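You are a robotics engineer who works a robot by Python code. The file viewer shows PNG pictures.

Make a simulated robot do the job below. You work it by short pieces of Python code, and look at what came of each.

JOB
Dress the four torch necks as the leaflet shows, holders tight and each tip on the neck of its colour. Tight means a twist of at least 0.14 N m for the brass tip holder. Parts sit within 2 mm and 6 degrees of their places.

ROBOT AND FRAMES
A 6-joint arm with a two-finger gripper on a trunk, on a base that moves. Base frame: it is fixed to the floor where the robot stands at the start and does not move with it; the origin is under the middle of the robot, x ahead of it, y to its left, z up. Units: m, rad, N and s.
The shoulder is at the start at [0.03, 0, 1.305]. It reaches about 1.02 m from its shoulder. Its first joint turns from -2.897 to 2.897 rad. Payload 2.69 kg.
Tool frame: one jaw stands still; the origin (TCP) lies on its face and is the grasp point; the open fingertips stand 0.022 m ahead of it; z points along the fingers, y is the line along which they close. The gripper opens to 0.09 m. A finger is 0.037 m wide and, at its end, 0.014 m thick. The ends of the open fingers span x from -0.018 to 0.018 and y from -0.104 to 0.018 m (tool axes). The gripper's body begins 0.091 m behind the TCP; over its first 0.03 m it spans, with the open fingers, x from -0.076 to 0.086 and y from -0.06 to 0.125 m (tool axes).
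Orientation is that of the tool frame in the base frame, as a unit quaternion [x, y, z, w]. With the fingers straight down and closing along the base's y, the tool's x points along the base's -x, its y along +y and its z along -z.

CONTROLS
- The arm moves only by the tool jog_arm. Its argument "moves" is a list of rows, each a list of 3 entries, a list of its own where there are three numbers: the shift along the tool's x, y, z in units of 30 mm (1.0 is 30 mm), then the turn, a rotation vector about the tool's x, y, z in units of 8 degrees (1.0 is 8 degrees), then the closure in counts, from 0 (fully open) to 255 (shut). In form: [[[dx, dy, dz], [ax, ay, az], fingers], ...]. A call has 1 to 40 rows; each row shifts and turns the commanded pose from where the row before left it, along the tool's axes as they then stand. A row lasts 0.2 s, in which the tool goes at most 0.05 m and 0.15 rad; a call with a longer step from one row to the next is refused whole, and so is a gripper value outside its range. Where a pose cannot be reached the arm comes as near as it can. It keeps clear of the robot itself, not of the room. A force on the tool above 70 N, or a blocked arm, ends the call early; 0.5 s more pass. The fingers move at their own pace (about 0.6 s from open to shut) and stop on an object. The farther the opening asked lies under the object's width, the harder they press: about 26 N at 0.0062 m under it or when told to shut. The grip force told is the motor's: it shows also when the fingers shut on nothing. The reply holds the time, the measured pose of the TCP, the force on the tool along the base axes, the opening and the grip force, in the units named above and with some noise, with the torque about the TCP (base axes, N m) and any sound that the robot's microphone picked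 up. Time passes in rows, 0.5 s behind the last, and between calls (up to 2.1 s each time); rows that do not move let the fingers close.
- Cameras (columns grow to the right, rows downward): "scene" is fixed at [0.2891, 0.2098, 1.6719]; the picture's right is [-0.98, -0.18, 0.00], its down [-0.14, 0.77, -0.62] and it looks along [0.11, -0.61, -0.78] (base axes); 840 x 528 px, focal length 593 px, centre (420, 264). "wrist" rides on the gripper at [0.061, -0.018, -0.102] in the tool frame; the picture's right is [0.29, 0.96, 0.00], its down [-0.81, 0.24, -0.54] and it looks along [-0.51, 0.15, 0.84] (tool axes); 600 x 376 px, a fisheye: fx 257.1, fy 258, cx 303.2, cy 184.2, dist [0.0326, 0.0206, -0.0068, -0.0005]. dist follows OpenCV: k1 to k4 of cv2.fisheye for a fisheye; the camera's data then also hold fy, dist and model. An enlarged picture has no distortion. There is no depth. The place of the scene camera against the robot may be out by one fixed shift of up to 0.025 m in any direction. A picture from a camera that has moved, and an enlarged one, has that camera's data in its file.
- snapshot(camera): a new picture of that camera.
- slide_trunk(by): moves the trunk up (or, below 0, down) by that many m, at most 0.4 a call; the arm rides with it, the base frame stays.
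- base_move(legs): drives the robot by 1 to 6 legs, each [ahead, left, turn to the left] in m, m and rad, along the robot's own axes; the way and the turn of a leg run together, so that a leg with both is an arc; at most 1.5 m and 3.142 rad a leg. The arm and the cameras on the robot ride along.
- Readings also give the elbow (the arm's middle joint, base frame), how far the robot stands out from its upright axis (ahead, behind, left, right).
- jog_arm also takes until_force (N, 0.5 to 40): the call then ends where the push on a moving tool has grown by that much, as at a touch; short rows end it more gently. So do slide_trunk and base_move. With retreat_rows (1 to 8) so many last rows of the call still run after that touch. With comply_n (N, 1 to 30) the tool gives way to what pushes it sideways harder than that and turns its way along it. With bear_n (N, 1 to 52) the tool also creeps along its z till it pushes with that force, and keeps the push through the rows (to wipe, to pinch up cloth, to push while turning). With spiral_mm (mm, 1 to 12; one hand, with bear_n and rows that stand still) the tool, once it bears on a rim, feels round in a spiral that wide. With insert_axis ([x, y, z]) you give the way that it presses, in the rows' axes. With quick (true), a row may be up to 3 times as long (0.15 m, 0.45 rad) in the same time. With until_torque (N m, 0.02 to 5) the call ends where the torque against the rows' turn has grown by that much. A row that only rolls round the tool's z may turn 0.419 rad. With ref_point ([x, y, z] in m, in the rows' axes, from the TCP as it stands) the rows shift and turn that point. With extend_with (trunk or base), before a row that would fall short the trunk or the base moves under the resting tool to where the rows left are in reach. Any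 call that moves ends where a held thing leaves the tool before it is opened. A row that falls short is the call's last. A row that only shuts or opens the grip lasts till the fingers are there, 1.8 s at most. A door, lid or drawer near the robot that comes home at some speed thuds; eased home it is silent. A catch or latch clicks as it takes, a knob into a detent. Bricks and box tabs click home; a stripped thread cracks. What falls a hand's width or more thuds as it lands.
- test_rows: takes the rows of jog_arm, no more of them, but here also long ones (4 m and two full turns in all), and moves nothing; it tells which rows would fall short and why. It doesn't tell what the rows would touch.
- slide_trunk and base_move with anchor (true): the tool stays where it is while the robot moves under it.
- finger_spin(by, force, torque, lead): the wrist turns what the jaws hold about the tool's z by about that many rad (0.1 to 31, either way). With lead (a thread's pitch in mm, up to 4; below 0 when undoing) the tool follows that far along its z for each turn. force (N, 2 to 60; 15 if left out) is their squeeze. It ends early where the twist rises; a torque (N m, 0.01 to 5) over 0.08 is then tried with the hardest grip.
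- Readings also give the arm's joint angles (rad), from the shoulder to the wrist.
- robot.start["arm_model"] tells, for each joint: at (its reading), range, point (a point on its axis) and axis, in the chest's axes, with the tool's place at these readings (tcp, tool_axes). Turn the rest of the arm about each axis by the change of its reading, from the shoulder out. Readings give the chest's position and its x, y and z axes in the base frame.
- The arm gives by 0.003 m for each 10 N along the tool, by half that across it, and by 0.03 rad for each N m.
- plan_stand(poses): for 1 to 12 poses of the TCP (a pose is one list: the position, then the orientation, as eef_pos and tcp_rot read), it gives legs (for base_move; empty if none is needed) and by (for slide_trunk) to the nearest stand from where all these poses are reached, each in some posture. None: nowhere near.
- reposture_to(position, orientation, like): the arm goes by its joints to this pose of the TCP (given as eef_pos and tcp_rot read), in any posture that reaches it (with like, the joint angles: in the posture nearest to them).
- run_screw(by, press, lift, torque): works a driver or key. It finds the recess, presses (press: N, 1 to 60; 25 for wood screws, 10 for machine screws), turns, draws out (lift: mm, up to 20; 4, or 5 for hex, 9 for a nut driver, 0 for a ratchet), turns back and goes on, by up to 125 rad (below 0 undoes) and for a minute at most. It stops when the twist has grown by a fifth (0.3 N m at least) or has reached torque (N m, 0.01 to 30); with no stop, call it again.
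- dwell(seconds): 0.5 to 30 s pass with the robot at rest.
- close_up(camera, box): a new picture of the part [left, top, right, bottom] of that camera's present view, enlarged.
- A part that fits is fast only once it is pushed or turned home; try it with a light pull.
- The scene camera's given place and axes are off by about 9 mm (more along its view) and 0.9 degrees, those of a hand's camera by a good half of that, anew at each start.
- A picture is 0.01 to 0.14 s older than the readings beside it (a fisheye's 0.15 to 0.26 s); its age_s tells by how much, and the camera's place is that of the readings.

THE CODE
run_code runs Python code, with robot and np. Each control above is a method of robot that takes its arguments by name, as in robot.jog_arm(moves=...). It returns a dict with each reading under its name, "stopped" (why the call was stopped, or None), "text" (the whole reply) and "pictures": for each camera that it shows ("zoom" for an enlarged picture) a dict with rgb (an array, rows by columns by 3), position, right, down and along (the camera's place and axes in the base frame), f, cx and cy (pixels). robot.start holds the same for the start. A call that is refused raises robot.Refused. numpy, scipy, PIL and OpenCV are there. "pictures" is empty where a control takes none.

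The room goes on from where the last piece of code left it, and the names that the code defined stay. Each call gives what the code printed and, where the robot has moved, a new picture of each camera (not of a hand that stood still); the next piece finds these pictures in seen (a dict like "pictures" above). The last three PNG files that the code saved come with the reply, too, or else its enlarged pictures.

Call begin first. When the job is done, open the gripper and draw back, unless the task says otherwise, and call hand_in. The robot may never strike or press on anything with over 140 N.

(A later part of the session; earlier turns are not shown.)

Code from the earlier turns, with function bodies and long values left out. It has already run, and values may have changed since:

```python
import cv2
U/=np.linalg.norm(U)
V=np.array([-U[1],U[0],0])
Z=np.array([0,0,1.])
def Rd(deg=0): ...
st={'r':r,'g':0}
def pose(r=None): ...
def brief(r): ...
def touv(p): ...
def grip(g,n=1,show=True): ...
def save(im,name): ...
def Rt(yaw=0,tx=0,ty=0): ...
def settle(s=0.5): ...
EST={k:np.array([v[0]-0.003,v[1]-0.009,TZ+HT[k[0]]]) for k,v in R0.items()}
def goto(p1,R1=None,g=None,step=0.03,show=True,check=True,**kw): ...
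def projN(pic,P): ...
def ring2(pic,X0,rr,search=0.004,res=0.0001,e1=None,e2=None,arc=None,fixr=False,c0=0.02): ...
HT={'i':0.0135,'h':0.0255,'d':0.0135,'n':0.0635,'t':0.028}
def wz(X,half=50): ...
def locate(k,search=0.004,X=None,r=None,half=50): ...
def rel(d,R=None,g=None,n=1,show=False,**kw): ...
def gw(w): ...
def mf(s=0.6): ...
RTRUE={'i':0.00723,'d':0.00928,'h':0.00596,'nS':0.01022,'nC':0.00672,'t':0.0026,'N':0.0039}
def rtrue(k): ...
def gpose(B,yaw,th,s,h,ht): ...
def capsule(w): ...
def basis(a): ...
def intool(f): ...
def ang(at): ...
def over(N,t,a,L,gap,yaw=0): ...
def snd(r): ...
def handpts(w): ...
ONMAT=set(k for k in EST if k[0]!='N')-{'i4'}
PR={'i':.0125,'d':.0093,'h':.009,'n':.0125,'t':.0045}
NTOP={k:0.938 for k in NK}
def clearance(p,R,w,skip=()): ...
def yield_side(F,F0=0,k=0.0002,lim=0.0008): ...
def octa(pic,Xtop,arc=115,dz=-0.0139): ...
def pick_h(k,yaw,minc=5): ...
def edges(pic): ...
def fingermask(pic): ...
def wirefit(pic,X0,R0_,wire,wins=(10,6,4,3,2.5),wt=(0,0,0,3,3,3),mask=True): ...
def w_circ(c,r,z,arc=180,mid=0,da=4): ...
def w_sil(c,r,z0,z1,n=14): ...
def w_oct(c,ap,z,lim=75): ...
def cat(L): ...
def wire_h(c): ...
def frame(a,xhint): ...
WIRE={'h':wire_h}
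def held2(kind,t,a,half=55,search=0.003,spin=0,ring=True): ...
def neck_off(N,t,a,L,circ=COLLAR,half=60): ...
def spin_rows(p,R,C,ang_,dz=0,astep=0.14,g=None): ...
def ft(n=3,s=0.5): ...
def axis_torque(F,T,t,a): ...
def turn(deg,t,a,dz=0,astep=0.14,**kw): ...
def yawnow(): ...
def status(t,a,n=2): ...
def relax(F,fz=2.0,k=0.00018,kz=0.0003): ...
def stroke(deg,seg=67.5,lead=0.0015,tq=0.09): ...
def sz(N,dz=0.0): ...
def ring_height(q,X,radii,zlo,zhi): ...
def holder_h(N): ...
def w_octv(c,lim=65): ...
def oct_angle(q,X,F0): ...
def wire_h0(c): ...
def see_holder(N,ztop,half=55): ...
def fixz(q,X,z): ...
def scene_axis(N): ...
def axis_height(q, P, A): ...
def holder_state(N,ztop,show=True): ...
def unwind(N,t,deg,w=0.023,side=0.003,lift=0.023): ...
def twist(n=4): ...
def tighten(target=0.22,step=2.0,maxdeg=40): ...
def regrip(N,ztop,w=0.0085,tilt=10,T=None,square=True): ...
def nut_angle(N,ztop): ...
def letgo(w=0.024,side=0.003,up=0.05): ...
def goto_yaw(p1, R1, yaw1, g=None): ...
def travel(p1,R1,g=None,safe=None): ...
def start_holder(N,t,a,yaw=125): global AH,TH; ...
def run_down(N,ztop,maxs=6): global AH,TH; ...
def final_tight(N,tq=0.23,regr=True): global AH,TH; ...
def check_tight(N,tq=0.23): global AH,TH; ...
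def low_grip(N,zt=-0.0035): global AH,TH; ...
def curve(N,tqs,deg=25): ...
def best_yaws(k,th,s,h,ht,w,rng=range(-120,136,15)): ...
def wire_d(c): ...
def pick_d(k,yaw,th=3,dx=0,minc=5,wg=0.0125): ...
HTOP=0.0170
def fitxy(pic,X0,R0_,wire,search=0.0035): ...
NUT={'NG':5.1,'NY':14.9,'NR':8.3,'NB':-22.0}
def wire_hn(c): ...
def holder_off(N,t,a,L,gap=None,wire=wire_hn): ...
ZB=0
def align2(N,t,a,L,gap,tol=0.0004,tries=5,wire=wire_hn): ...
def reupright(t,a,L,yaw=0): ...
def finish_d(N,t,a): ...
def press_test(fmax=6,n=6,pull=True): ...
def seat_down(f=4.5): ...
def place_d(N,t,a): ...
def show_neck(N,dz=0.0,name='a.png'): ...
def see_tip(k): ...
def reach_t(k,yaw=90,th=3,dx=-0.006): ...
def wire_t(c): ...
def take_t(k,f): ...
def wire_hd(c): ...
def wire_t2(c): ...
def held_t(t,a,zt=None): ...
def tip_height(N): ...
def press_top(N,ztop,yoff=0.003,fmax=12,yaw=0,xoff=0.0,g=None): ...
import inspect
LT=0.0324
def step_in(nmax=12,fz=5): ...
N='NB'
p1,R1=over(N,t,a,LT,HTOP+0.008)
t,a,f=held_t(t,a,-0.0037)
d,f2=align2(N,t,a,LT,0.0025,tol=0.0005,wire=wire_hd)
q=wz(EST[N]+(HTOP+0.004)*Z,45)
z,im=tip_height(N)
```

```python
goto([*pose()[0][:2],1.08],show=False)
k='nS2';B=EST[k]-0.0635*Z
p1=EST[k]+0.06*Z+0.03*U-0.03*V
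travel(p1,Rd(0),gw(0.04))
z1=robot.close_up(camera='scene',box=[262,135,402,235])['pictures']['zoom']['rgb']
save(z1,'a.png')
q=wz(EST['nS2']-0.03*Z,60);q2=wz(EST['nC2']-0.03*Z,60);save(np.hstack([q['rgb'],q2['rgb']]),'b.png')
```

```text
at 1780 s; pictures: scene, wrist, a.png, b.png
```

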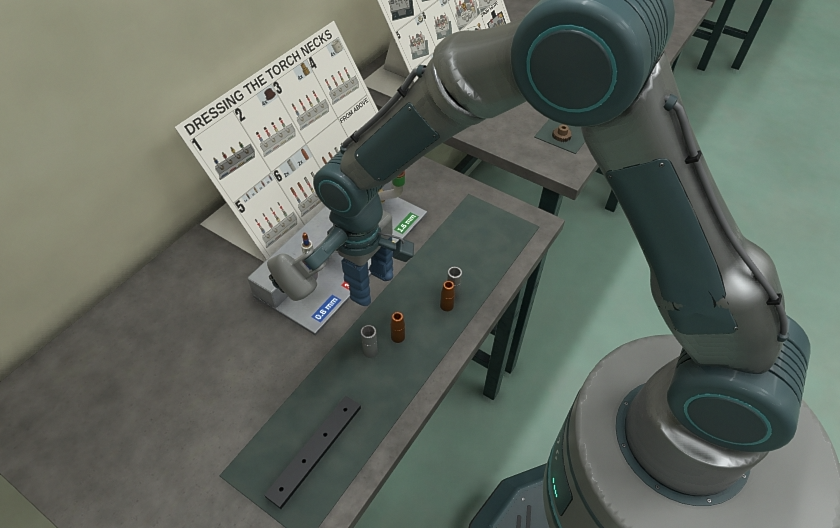

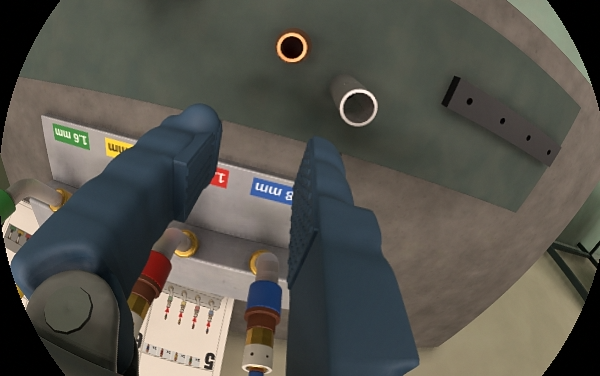

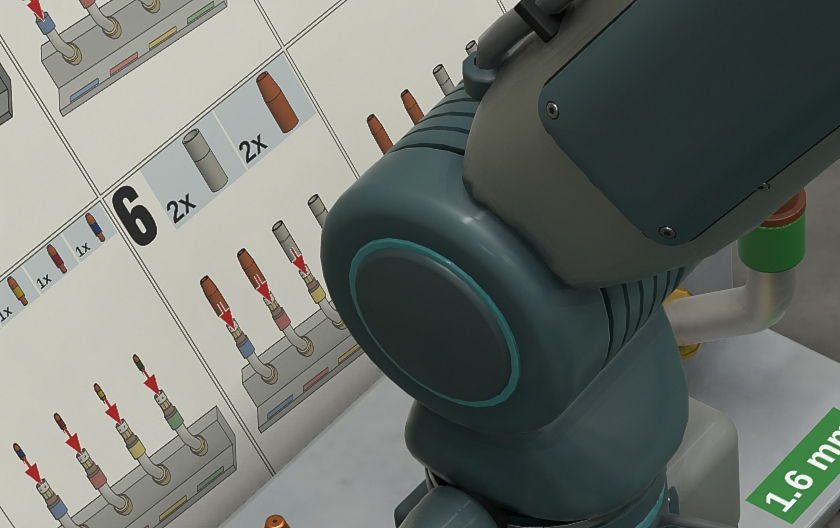

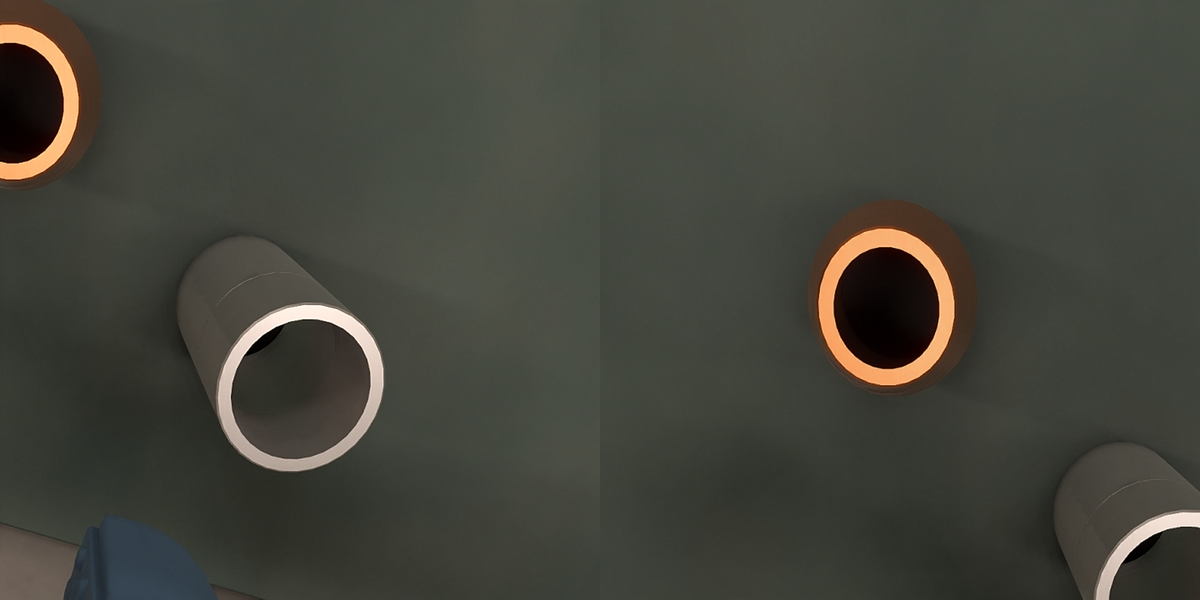

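```python
LN=0.0635
def wire_nS(c): return cat([w_circ(c,0.01022,0),w_circ(c,0.0125,-LN+0.0003,70),w_sil(c,0.0125,-0.002,-0.061,n=40)])
def wire_nC(c): return cat([w_circ(c,0.00672,0),w_circ(c,0.00865,0),w_circ(c,0.0125,-LN+0.0003,70),w_sil(c,0.0125,-0.026,-0.061,n=30)])
WIRE['nS']=wire_nS;WIRE['nC']=wire_nC
ims=[]
for k,qq in (('nS2',q),('nC2',q2)):
    r=rtrue(k);f=ring2(qq,EST[k],(r-0.0002,r+0.0002),search=0.004)
    g=wirefit(qq,f['X'],np.eye(3),WIRE[k[:2]]);print(k,f['r'],np.round((g['X']-EST[k])*1000,1),np.round(np.degrees(g['a'][:2]),2),g['inl'])
    vis=g['vis']
    for u,v in projN(qq,g['X']+w_circ(qq['position']-g['X'],0.0125,-0.024,70)[0]@g['R'].T):cv2.circle(vis,(int(u),int(v)),1,(0,255,255),-1)
    ims.append(vis)
save(np.hstack(ims),'a.png')
for k in ['nS2','nC2','nC1','nS1']: print(k,best_yaws(k,3,0.0145,0.033,0.0185,0.034)[:8])
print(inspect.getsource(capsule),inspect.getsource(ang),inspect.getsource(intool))
```

```text
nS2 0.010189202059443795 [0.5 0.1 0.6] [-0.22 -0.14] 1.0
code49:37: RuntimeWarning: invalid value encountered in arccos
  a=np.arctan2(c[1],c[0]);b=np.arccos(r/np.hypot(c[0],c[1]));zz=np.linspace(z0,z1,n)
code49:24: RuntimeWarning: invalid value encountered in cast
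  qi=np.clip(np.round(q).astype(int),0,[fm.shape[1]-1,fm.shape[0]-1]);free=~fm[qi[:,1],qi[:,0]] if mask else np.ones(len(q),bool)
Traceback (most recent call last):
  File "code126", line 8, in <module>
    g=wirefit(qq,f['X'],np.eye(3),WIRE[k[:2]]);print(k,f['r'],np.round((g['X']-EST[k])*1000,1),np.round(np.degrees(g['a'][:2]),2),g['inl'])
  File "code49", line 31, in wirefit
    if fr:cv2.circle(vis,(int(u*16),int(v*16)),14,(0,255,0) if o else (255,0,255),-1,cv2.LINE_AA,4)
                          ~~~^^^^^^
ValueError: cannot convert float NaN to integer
at 1780 s; pictures: none, as the robot has not moved
```

```python
save(ims[0],'a.png')
for k in ['nS2','nC2','nC1','nS1']: print(k,best_yaws(k,3,0.0145,0.033,0.0185,0.034)[:8])
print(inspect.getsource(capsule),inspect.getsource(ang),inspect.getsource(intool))
```

```text
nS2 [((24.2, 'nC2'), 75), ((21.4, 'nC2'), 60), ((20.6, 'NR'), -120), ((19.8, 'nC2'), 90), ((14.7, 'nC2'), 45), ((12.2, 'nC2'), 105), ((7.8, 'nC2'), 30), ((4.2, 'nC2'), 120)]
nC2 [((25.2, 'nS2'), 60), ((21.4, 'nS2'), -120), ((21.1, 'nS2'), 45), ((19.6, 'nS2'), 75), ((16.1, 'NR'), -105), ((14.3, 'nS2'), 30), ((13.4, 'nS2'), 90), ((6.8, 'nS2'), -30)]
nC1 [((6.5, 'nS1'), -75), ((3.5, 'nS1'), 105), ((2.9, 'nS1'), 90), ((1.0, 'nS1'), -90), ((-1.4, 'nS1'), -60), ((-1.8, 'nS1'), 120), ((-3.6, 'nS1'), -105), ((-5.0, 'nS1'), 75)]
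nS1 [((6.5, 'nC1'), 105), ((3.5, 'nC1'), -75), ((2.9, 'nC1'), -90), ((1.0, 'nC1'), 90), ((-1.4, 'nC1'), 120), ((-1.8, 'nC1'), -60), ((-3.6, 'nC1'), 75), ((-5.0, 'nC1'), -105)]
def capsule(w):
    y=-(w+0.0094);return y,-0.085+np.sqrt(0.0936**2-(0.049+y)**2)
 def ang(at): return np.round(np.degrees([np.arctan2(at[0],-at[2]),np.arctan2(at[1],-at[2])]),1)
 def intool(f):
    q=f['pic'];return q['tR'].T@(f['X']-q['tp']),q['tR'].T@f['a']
at 1780 s; pictures: a.png
```

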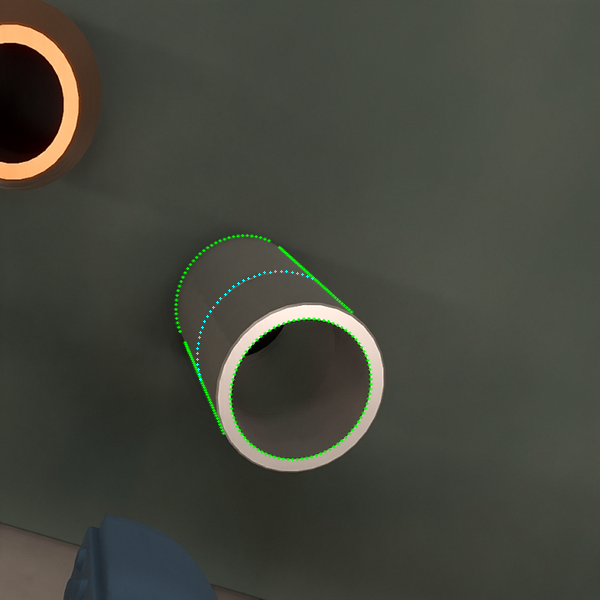

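```python
def see_n(k):
    q=wz(EST[k]-0.022*Z,62);r=rtrue(k);f=ring2(q,EST[k],(r-0.0003,r+0.0003),search=0.005)
    X=q['position']+(f['X']-q['position'])*r/f['r']
    g=wirefit(q,X,np.eye(3),WIRE[k[:2]],wins=(8,5,4,3,2.5),wt=(0,0,0,100,100,1e3));return g['X']-q['tp'],g
def reach_n(k,yaw,th=3,dx=0.0,w=0.036,gap=0.0022):
    B=EST[k]-LN*Z;pg,Rg=gpose(B,yaw,th,0.0125+0.001,0.033,0.0185);pg=pg+dx*Rg[:,0];yh=Rd(yaw)[:,1]
    c=clearance(pg+gap*yh,Rg,w,[k]);print('clear',c);assert c[0]>4
    travel(pg+0.058*Z+gap*yh,Rg,gw(w))
    want=EST[k]-pg
    d,f=see_n(k);err=d-want;print('to go',np.round(touv(err)*1000,1),round(f['inl'],2));assert f['inl']>0.5
    rel(err*[1,1,0]+gap*yh);settle()
    d,f=see_n(k);err=d-want;print('to go',np.round(touv(err)*1000,1),round(f['inl'],2));assert f['inl']>0.5
    rel(err*[1,1,0]+gap*yh);r=rel([0,0,err[2]/2],n=10,until_force=4);assert not r['stopped'];settle()
    d,f=see_n(k);err=d-want;print('to go',np.round(touv(err)*1000,1),round(f['inl'],2));assert f['inl']>0.5
    rel(err*[1,1,0]+gap*yh);r=rel([0,0,err[2]],n=10,until_force=4);assert not r['stopped'];settle()
    d,f=see_n(k);err=d-want;print('to go',np.round(touv(err)*1000,1),round(f['inl'],2),'in tool',np.round(intool(f)[0]*1000,1),ang(intool(f)[1]))
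    return err,f,want
e,f,want=reach_n('nS2',75);save(f['vis'],'a.png')
```

```text
clear (24.4, 'nC2')
to go [  3.2  -2.5 -57.6] 0.97
to go [  2.7  -0.  -58. ] 0.98
to go [  1.   -0.6 -28.8] 0.94
to go [ 2.  -0.1  0.1] 0.95 in tool [ -0.3 -13.8 -23.9] [0.1 3.1]
at 1796 s; pictures: scene, wrist, a.png
```

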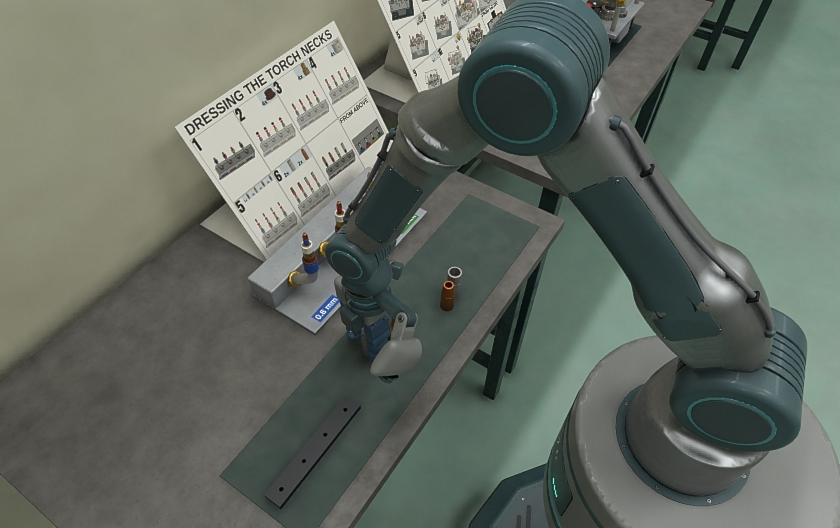

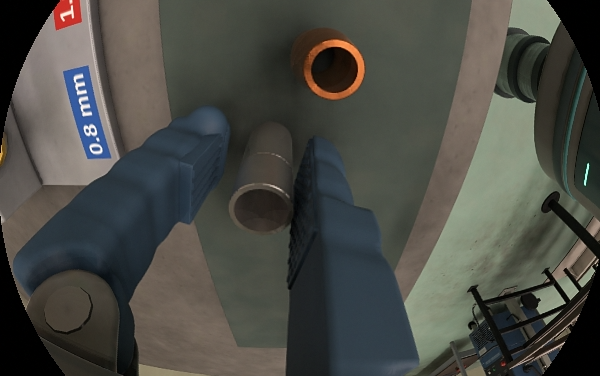

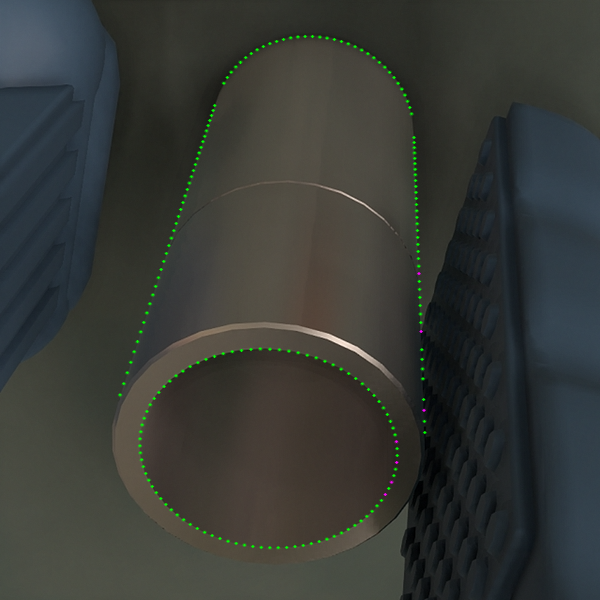

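```python
def held_n(kind,t,a):
    p,R=pose();q=wz(p+R@(t-a*0.022),64);X=q['tp']+q['tR']@t;aw=q['tR']@a;e1,e2=basis(aw)
    r=rtrue(kind);f=ring2(q,X,(r-0.0003,r+0.0003),search=0.004,e1=e1,e2=e2);X=q['position']+(f['X']-q['position'])*r/f['r']
    best=None
    for s in(-3,0,3):
        g=wirefit(q,X,frame(aw+np.radians(s)*q['tR'][:,1],q['tR'][:,0]),WIRE[kind[:2]],wins=(16,10,6,4,3,2.5),wt=(0,0,0,3,3,1e3))
        if best is None or g['inl']>best['inl']:best=g
    t,a=intool(best);print('held',np.round(t*1000,2),ang(a),'world axis',np.round(np.degrees(touv(best['a'])[:2]),1),round(best['inl'],2));return t,a,best
def take_n(k,f,e,frac=0.5):
    t0,a0=intool(f)
    rel(e*[1,1,0]*frac);grip(gw(0.028),show=False)
    r=grip(gw(0.017),n=2);F=mf();print(F);yield_side(F)
    r=rel([0,0,0.012],n=8,until_force=10,show=True);assert not r['stopped']
    rel([0,0,0.02],n=3);settle()
    t,a,f=held_n(k,t0+[0,0.0015,0],a0);ONMAT.discard(k);return t,a,f
t,a,f=take_n('nS2',f,e);save(f['vis'],'a.png')
```

```text
t=1797.6 p=[0.454, -0.3026, 0.8239] F=[0.7, -0.5, 1.1] T=[-0.07, -0.06, 0.03] w=0.0239 gf=25.4 stop=None
[ 0.97 -0.2   0.78]
t=1800.1 p=[0.4541, -0.3009, 0.8364] F=[0.3, -0.1, -0.6] T=[-0.01, -0.01, 0.01] w=0.0239 gf=25.0 stop=None
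held [ -0.19 -12.02 -24.04] [-0.  -0.1] world axis [ 3.3 -0.7] 0.96
at 1802 s; pictures: scene, wrist, a.png
```

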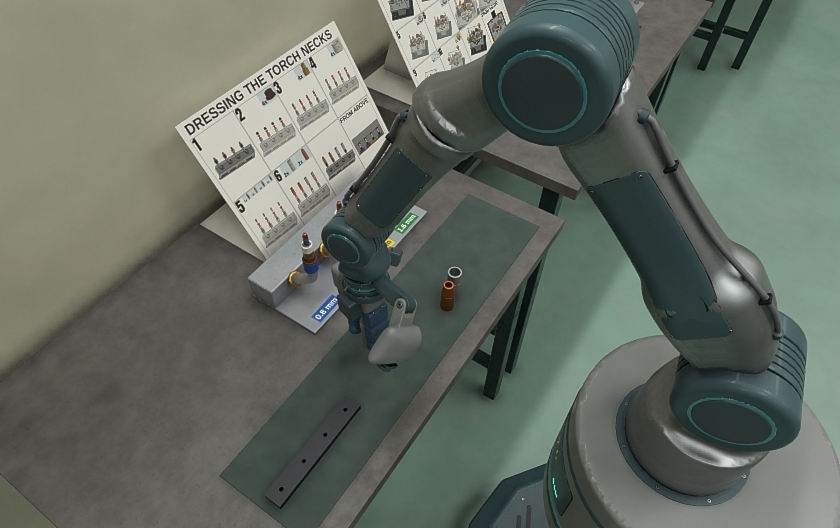

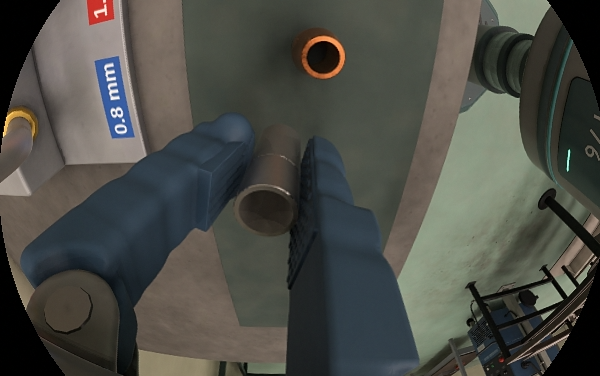

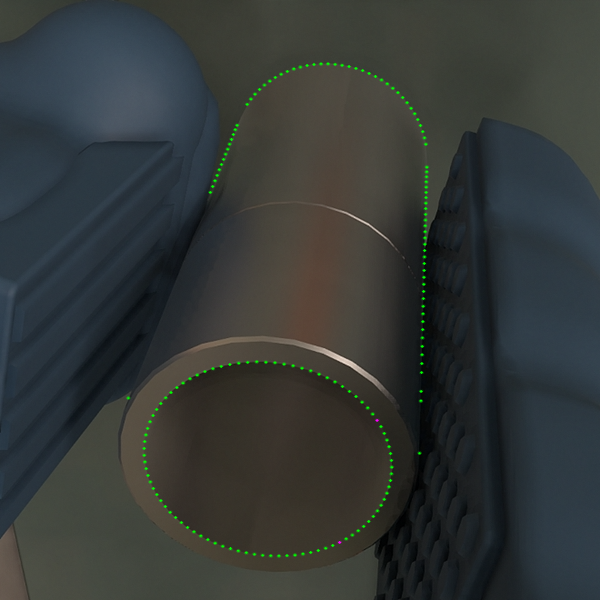

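```python
N='NG';SAFE=1.07
p1,R1=over(N,t,a,LN,0.043+0.012);print(clearance(p1-0.073*Z,R1,0.034,[N]))
travel(p1,R1)
t,a,f=held_n('nS',t,a)
q=wz(EST[N]+0.01*Z,50);save(np.hstack([f['vis'],q['rgb']]),'a.png')
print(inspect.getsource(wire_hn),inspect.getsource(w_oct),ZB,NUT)
```

```text
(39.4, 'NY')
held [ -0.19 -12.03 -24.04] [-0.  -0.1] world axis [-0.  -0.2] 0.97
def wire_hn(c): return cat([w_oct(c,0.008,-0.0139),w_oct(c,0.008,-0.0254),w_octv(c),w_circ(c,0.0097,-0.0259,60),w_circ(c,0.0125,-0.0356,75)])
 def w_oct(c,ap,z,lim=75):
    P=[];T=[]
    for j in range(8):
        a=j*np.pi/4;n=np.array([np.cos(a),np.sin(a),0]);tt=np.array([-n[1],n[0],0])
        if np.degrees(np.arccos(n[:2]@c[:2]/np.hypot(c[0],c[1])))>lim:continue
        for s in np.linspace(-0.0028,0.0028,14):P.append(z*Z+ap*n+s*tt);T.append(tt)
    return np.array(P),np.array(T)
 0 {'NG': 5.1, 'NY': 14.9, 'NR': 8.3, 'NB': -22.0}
at 1808 s; pictures: scene, wrist, a.png
```

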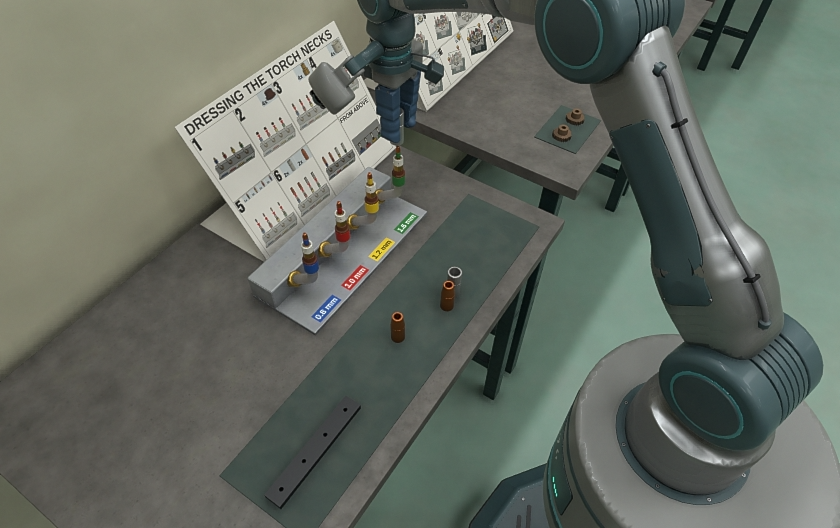

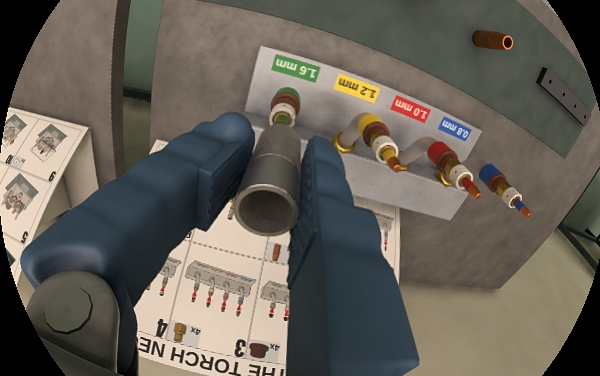

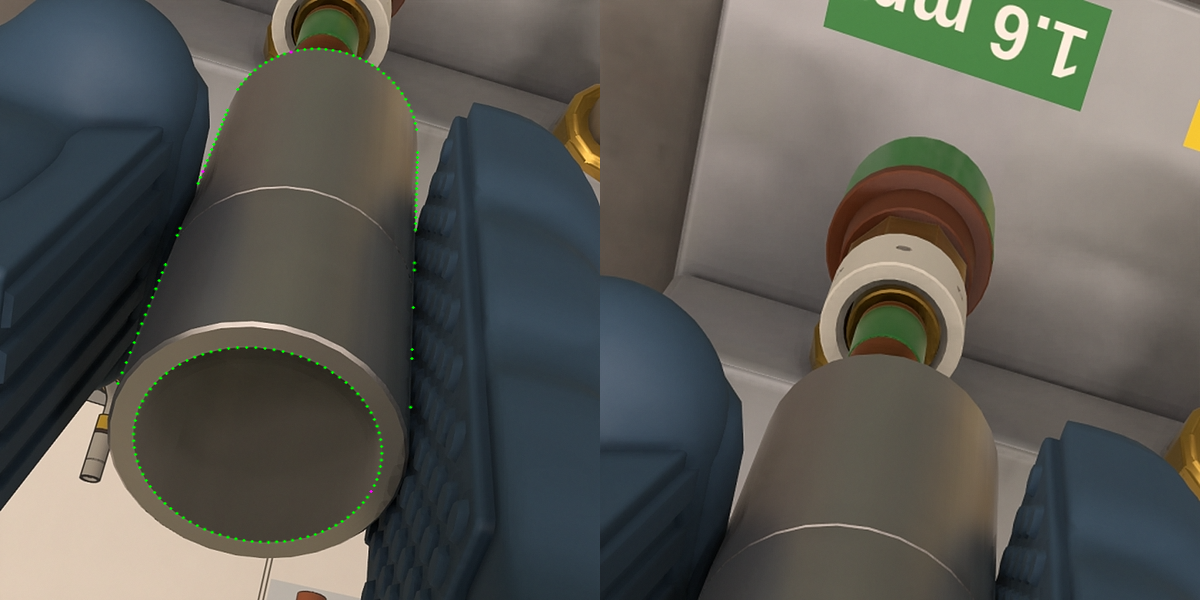

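```python
def wire_neck(gap):
    def w(c):
        P,T=cat([w_circ(c,0.00928,0,130),w_circ(c,0.0093,-0.0133,70),w_oct(c,0.008,-0.0254),w_circ(c,0.0125,-0.0356,75),w_circ(c,0.0125,-0.0386,75),w_circ(c,0.0125,-0.0604,75),w_sil(c,0.0125,-0.040,-0.059)])
        s=(gap-P[:,2])/(c[2]-P[:,2]);C=P+(c-P)*s[:,None]
        ok=(P[:,2]<gap)&(np.hypot(C[:,0],C[:,1])>0.0138)
        return P[ok],T[ok]
    return w
def noz_off(N,t,a):
    X=EST[N]+HTOP*Z;q=wz(X-0.022*Z,50);bot=q['tp']+q['tR']@(t-a*LN)
    f=fitxy(q,X,frame(Z,Rd(NUT[N])[:,0]),wire_neck(bot[2]-X[2]));d=f['X']-bot
    for u,v in projN(q,bot+w_circ(q['position']-bot,0.0125,0.0003,70)[0]):cv2.circle(f['vis'],(int(u*16),int(v*16)),14,(0,255,255),-1,cv2.LINE_AA,4)
    print(' off',np.round(touv(d)*1000,2),round(f['inl'],2));return d,f
def centre_n(N,t,a,tol=0.0005,tries=4):
    for i in range(tries+1):
        d,f=noz_off(N,t,a)
        if f['inl']<0.4: save(f['vis'],'bad.png');raise RuntimeError('poor fit')
        if np.hypot(*d[:2])<tol or i==tries:break
        rel(d*[1,1,0]*0.8);settle()
    return d,f
d,f1=centre_n(N,t,a,0.001)
r=rel([0,0,d[2]+0.004],n=20,until_force=2.5,show=True);settle()
d,f2=centre_n(N,t,a)
save(np.hstack([f1['vis'],f2['vis']]),'a.png')
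```

```text
off [ -1.04  -1.87 -39.88] 0.93
 off [ -0.82  -0.12 -38.99] 0.9
t=1813.5 p=[0.479, -0.6091, 1.0002] F=[1.7, 0.1, -1.0] T=[0.03, -0.05, 0.0] w=0.0239 gf=25.5 stop=None
 off [ 0.56  0.49 -4.99] 0.89
 off [ 0.48 -0.64 -5.73] 0.86
 off [-0.39  0.38 -5.05] 0.86
 off [-0.41  0.38 -5.05] 0.86
 off [ 0.32 -0.17 -5.76] 0.85
at 1818 s; pictures: scene, wrist, a.png
```

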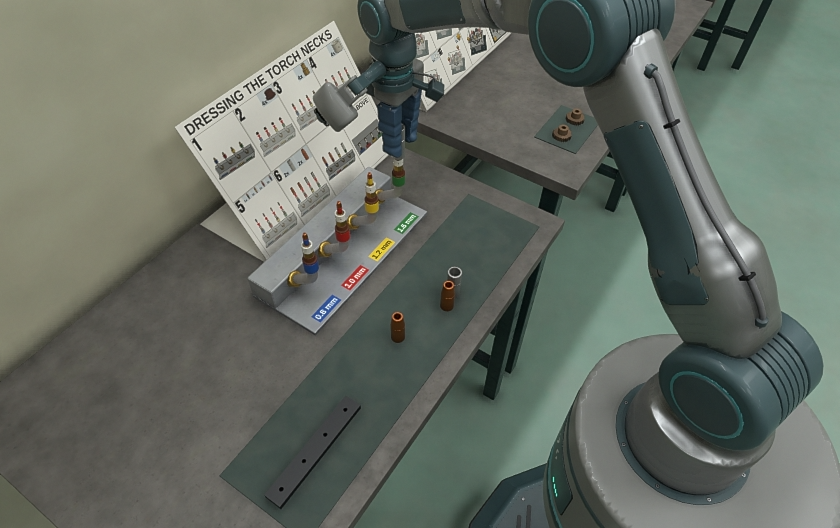

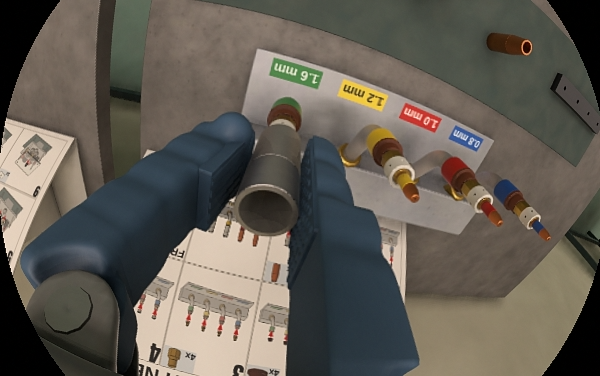

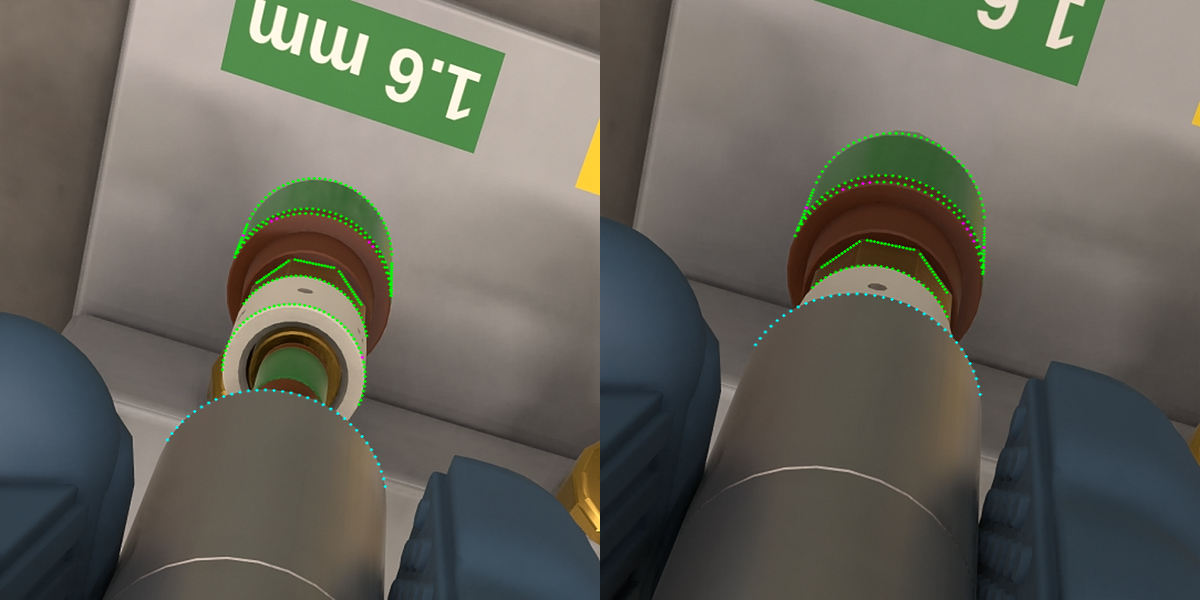

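```python
r=rel([0,0,-0.027],n=30,until_force=3,show=True);print(snd(r));F=mf();print(np.round(touv(F),1))
d,f2=noz_off(N,t,a);save(f2['vis'],'a.png')
```

```text
t=1823.7 p=[0.4797, -0.6078, 0.9742] F=[0.8, -0.2, -1.0] T=[-0.02, 0.0, 0.01] w=0.0239 gf=25.5 stop=None
[]
[-0.5  0.2 -0.9]
 off [ 1.18  0.4  20.25] 0.76
at 1824 s; pictures: scene, wrist, a.png
```

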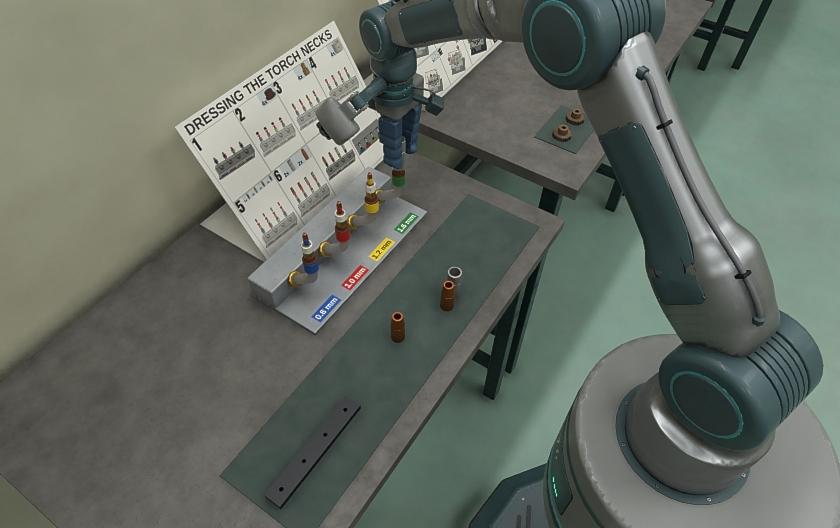

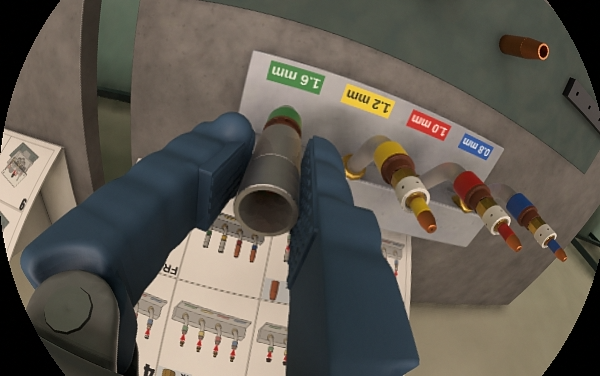

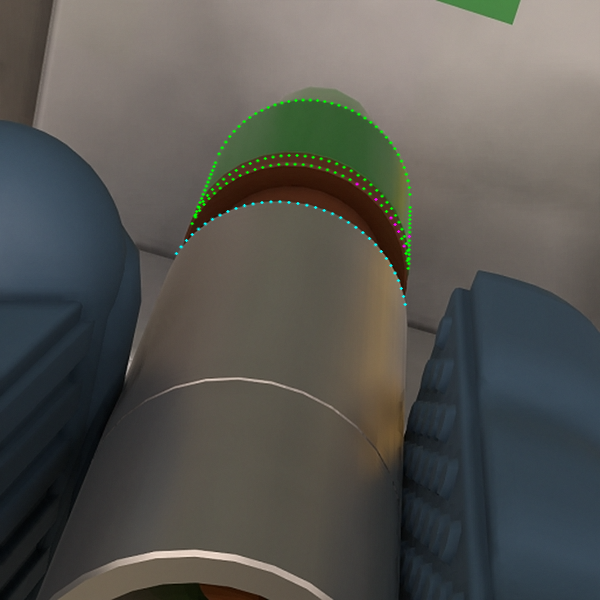

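```python
rel(0.0005*U+0.0003*V);settle();d,f2=noz_off(N,t,a)
F=step_in(18,5)
d,f2=noz_off(N,t,a);save(f2['vis'],'a.png')
```

```text
off [ 0.24  0.14 20.93] 0.75
   [-0.8 -0.6  0.6] 0.9725 []
   [-1.1 -0.7  0.8] 0.9724 []
   [-0.  -0.   2.5] 0.9708 []
   [ 0.9 -0.9  2.8] 0.9706 []
   [ 0.9 -1.7  2. ] 0.968 []
   [-1.1 -1.8  1.3] 0.9669 []
   [-0.2  0.   1.7] 0.9669 []
   [-0.   1.   2.6] 0.966 []
   [-0.1  1.4  4.4] 0.9661 []
   [-0.8  1.8  5.8] 0.9658 []
 off [-0.04  0.11 28.4 ] 0.71
at 1836 s; pictures: scene, wrist, a.png
```

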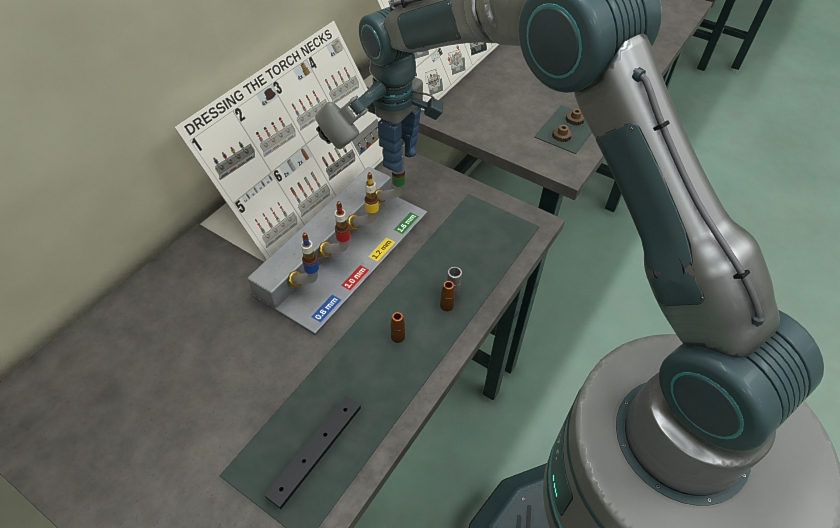

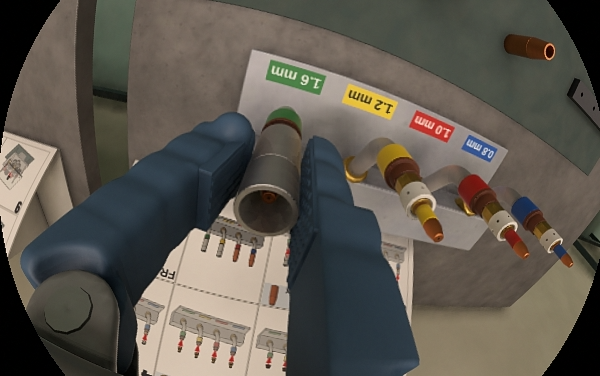

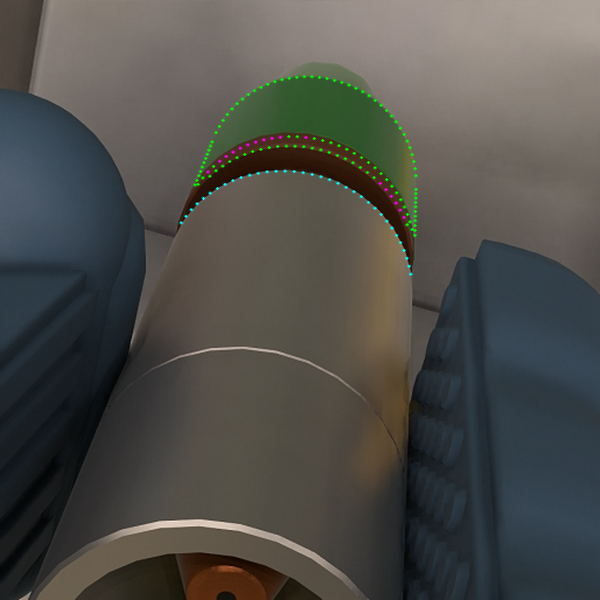

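```python
grip(255,show=True)
F=step_in(12,16)
d,f2=noz_off(N,t,a);save(f2['vis'],'a.png')
```

```text
t=1836.6 p=[0.4806, -0.6092, 0.9658] F=[0.2, 1.6, 6.3] T=[0.01, 0.01, 0.03] w=0.0239 gf=25.8 stop=None
   [0.4 2.8 7.2] 0.9644 []
   [-0.5  1.6  8.3] 0.9641 []
   [-1.3  2.2  9.2] 0.9638 []
   [-1.   0.1  9.9] 0.9637 []
   [-1.1  0.5 11.5] 0.9633 []
   [ 1.1 -1.7  7.9] 0.9605 ['heard: snap']
   [-2.  -0.9  8.4] 0.9603 []
   [ 0.1  0.1 10. ] 0.959 []
   [-0.5  0.2 12.7] 0.9589 []
   [-1.6  0.5 15. ] 0.9589 []
   [-1.7  0.8 15.1] 0.9589 []
   [-0.1  2.2 19.1] 0.9589 []
 off [-0.1   0.21 34.89] 0.9
at 1851 s; pictures: scene, wrist, a.png
```

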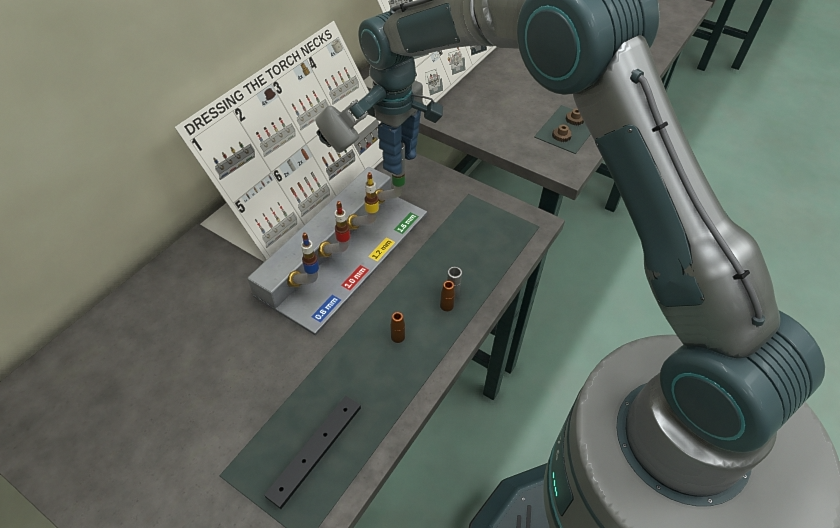

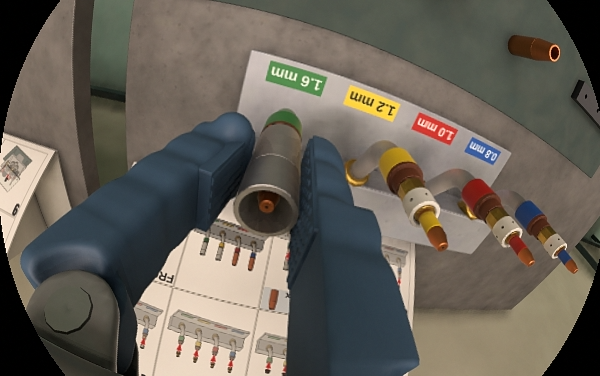

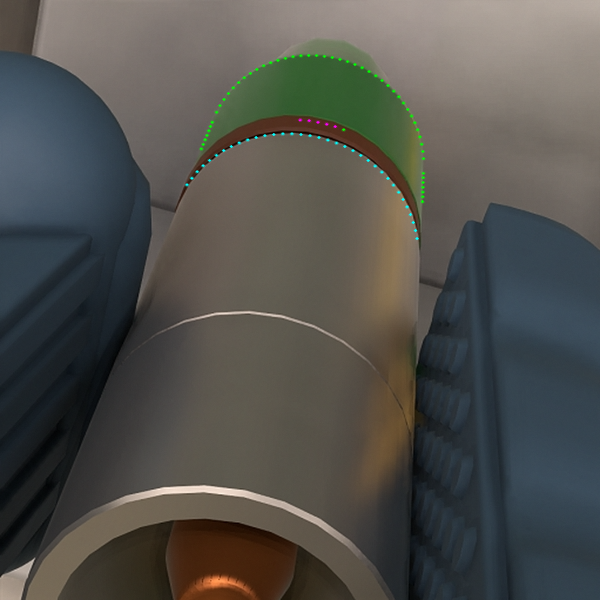

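```python
def pull_test(fp=2.5):
    for i in range(16):
        F=mf()
        if F[2]<-fp:break
        r=rel([0,0,0.002 if F[2]>8 else 0.001]);s=snd(r)
        if s:print(s)
        if np.hypot(*F[:2])>2:yield_side(F)
        if st['r']['eef_pos'][2]>z_seat+0.003:break
    print('pull',np.round(mf(),1),'z',st['r']['eef_pos'][2],'seat z',z_seat)
z_seat=st['r']['eef_pos'][2]
pull_test()
d,f2=noz_off(N,t,a);save(f2['vis'],'a.png')
```

```text
pull [ 0.7 -2.9 -3.1] z 0.959 seat z 0.9589
 off [-0.2   0.04 35.29] 1.0
at 1859 s; pictures: scene, wrist, a.png
```

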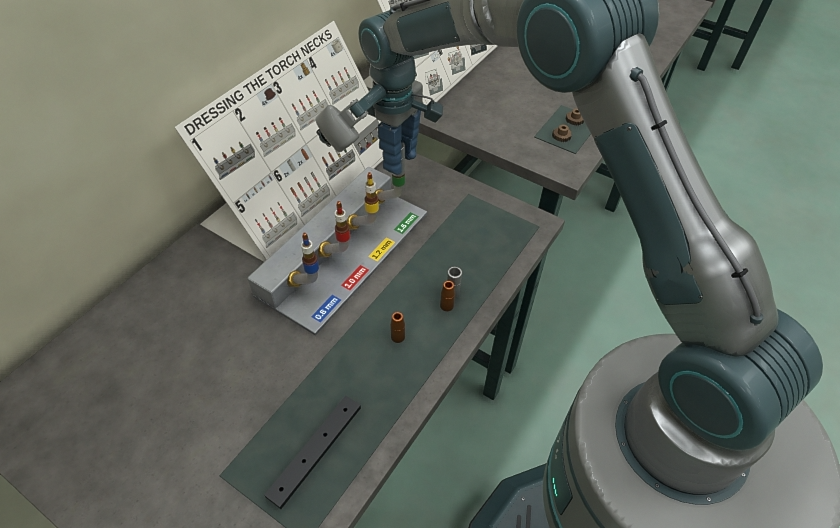

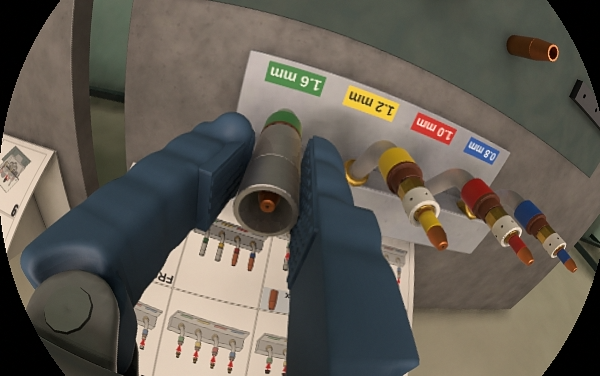

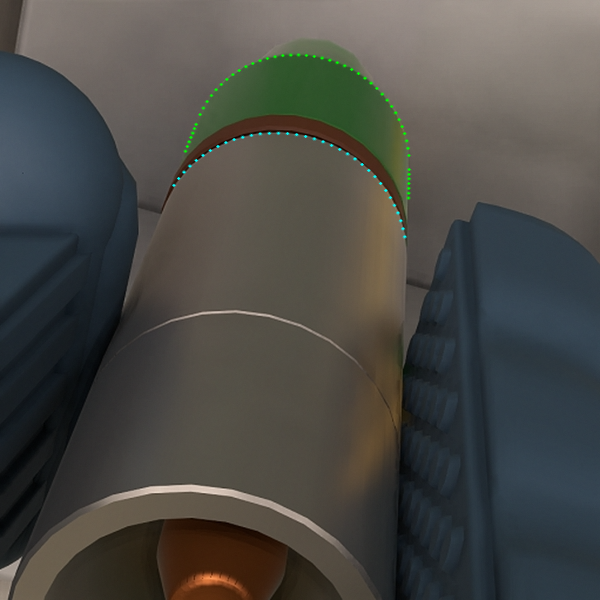

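```python
def release_n(N):
    F=mf();yield_side(F);rel([0,0,-0.002]);print(np.round(mf(),1))
    yh=Rd(yawnow())[:,1];grip(gw(0.036),show=False);rel(yh*0.003);print(np.round(mf(),1))
    r=rel([0,0,0.05],n=10,until_force=4);print(snd(r),brief(r));assert not r['stopped']
    rel([0,0,0.02],n=1);NTOP[N]=0.984;settle()
release_n(N)
rel(-0.04*V+0.02*U,n=3);settle()
show_neck(N,0.005,'b.png')
print(best_yaws('nC2',0,0.0145,0.033,0.0185,0.036)[:12])
```

```text
[0.5 0.6 1.2]
[-0.2  0.2  0.1]
[] t=1865.5 p=[0.4818, -0.6077, 1.0086] F=[0.2, -0.8, -0.5] T=[-0.01, 0.02, 0.0] w=0.036 gf=0.1 stop=None
[((56.4, 'plate'), 135), ((56.4, 'plate'), 45), ((56.0, 'nC1'), 30), ((54.5, 'plate'), 90), ((52.3, 'plate'), 120), ((52.3, 'plate'), 60), ((51.6, 'plate'), 105), ((51.6, 'plate'), 75), ((46.5, 'nC1'), 15), ((45.7, 'nC1'), -15), ((42.8, 'nC1'), 0), ((31.0, 'NB'), -30)]
at 1868 s; pictures: scene, wrist, b.png
```

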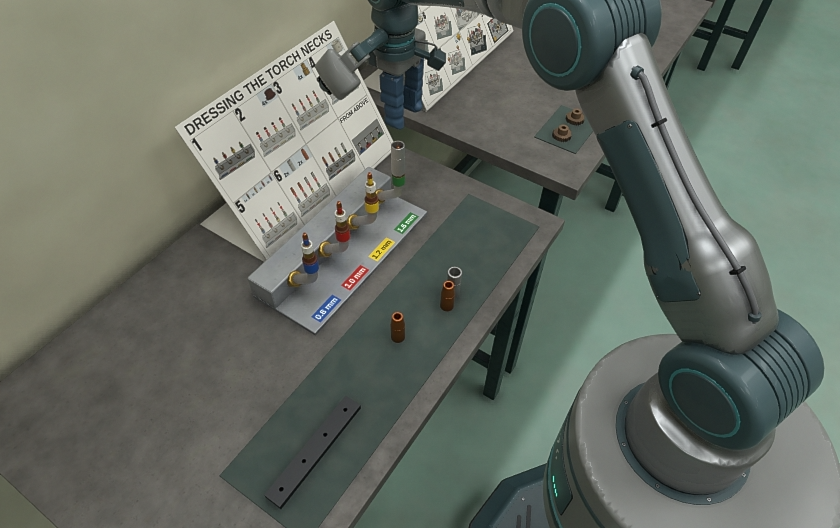

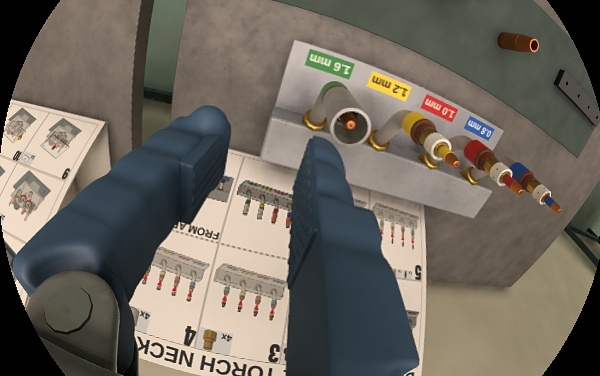

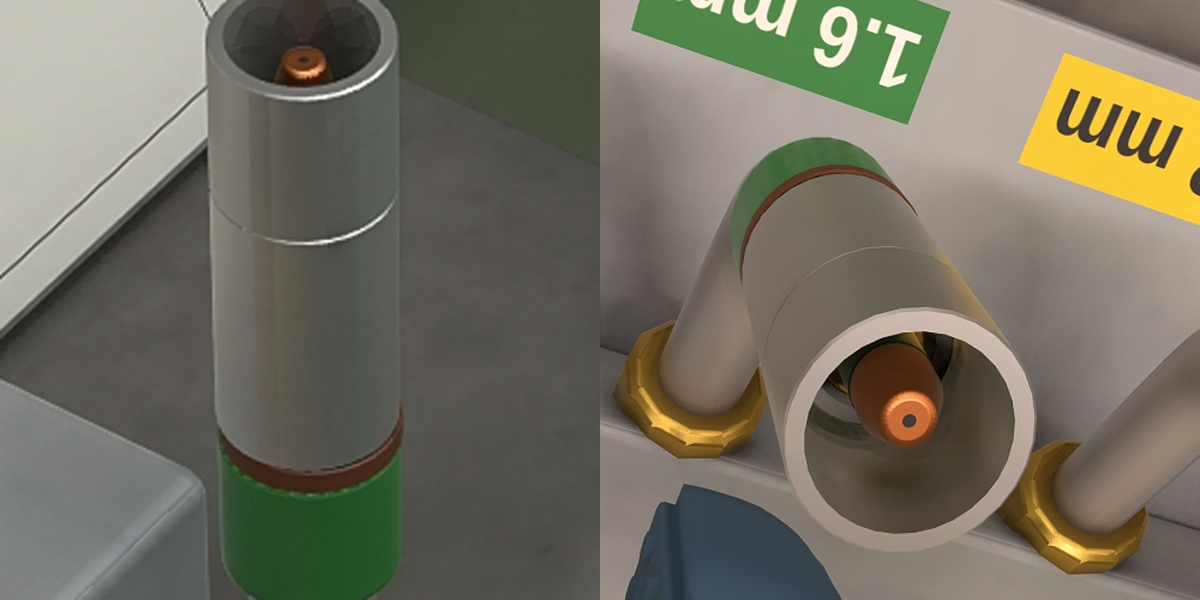

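```python
def reach_n(k,yaw,th=0,dx=0.0,w=0.036,gap=0.002,ht=0.0185,cmin=4):
    B=EST[k]-LN*Z;pg,Rg=gpose(B,yaw,th,0.0125+0.0005,0.033,ht);pg=pg+dx*Rg[:,0];yh=Rd(yaw)[:,1]
    c=clearance(pg+gap*yh,Rg,w,[k]);print('clear',c);assert c[0]>cmin
    travel(pg+0.060*Z+gap*yh,Rg,gw(w))
    want=EST[k]-pg
    d,f=see_n(k);err=d-want;print('to go',np.round(touv(err)*1000,1),round(f['inl'],2));assert f['inl']>0.5
    rel(err*[1,1,0]+gap*yh);settle()
    d,f=see_n(k);err=d-want;print('to go',np.round(touv(err)*1000,1),round(f['inl'],2));assert f['inl']>0.5
    rel(err*[1,1,0]+gap*yh);r=rel([0,0,err[2]/2],n=10,until_force=4);assert not r['stopped'];settle()
    d,f=see_n(k);err=d-want;print('to go',np.round(touv(err)*1000,1),round(f['inl'],2));assert f['inl']>0.5
    rel(err*[1,1,0]+gap*yh);r=rel([0,0,err[2]],n=10,until_force=4);assert not r['stopped'];settle()
    d,f=see_n(k);err=d-want;print('to go',np.round(touv(err)*1000,1),round(f['inl'],2),'in tool',np.round(intool(f)[0]*1000,1),ang(intool(f)[1]))
    return err,f,want
e,f,want=reach_n('nC2',45,ht=0.016);save(f['vis'],'a.png')
```

```text
clear (56.0, 'plate')
to go [  0.6  -0.9 -61. ] 0.97
to go [  0.9  -2.8 -60.6] 0.96
to go [  2.3  -2.4 -31.3] 0.93
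to go [ 1.9 -1.8  0.3] 0.95 in tool [  0.  -15.7 -25.8] [0.1 0. ]
at 1883 s; pictures: scene, wrist, a.png
```

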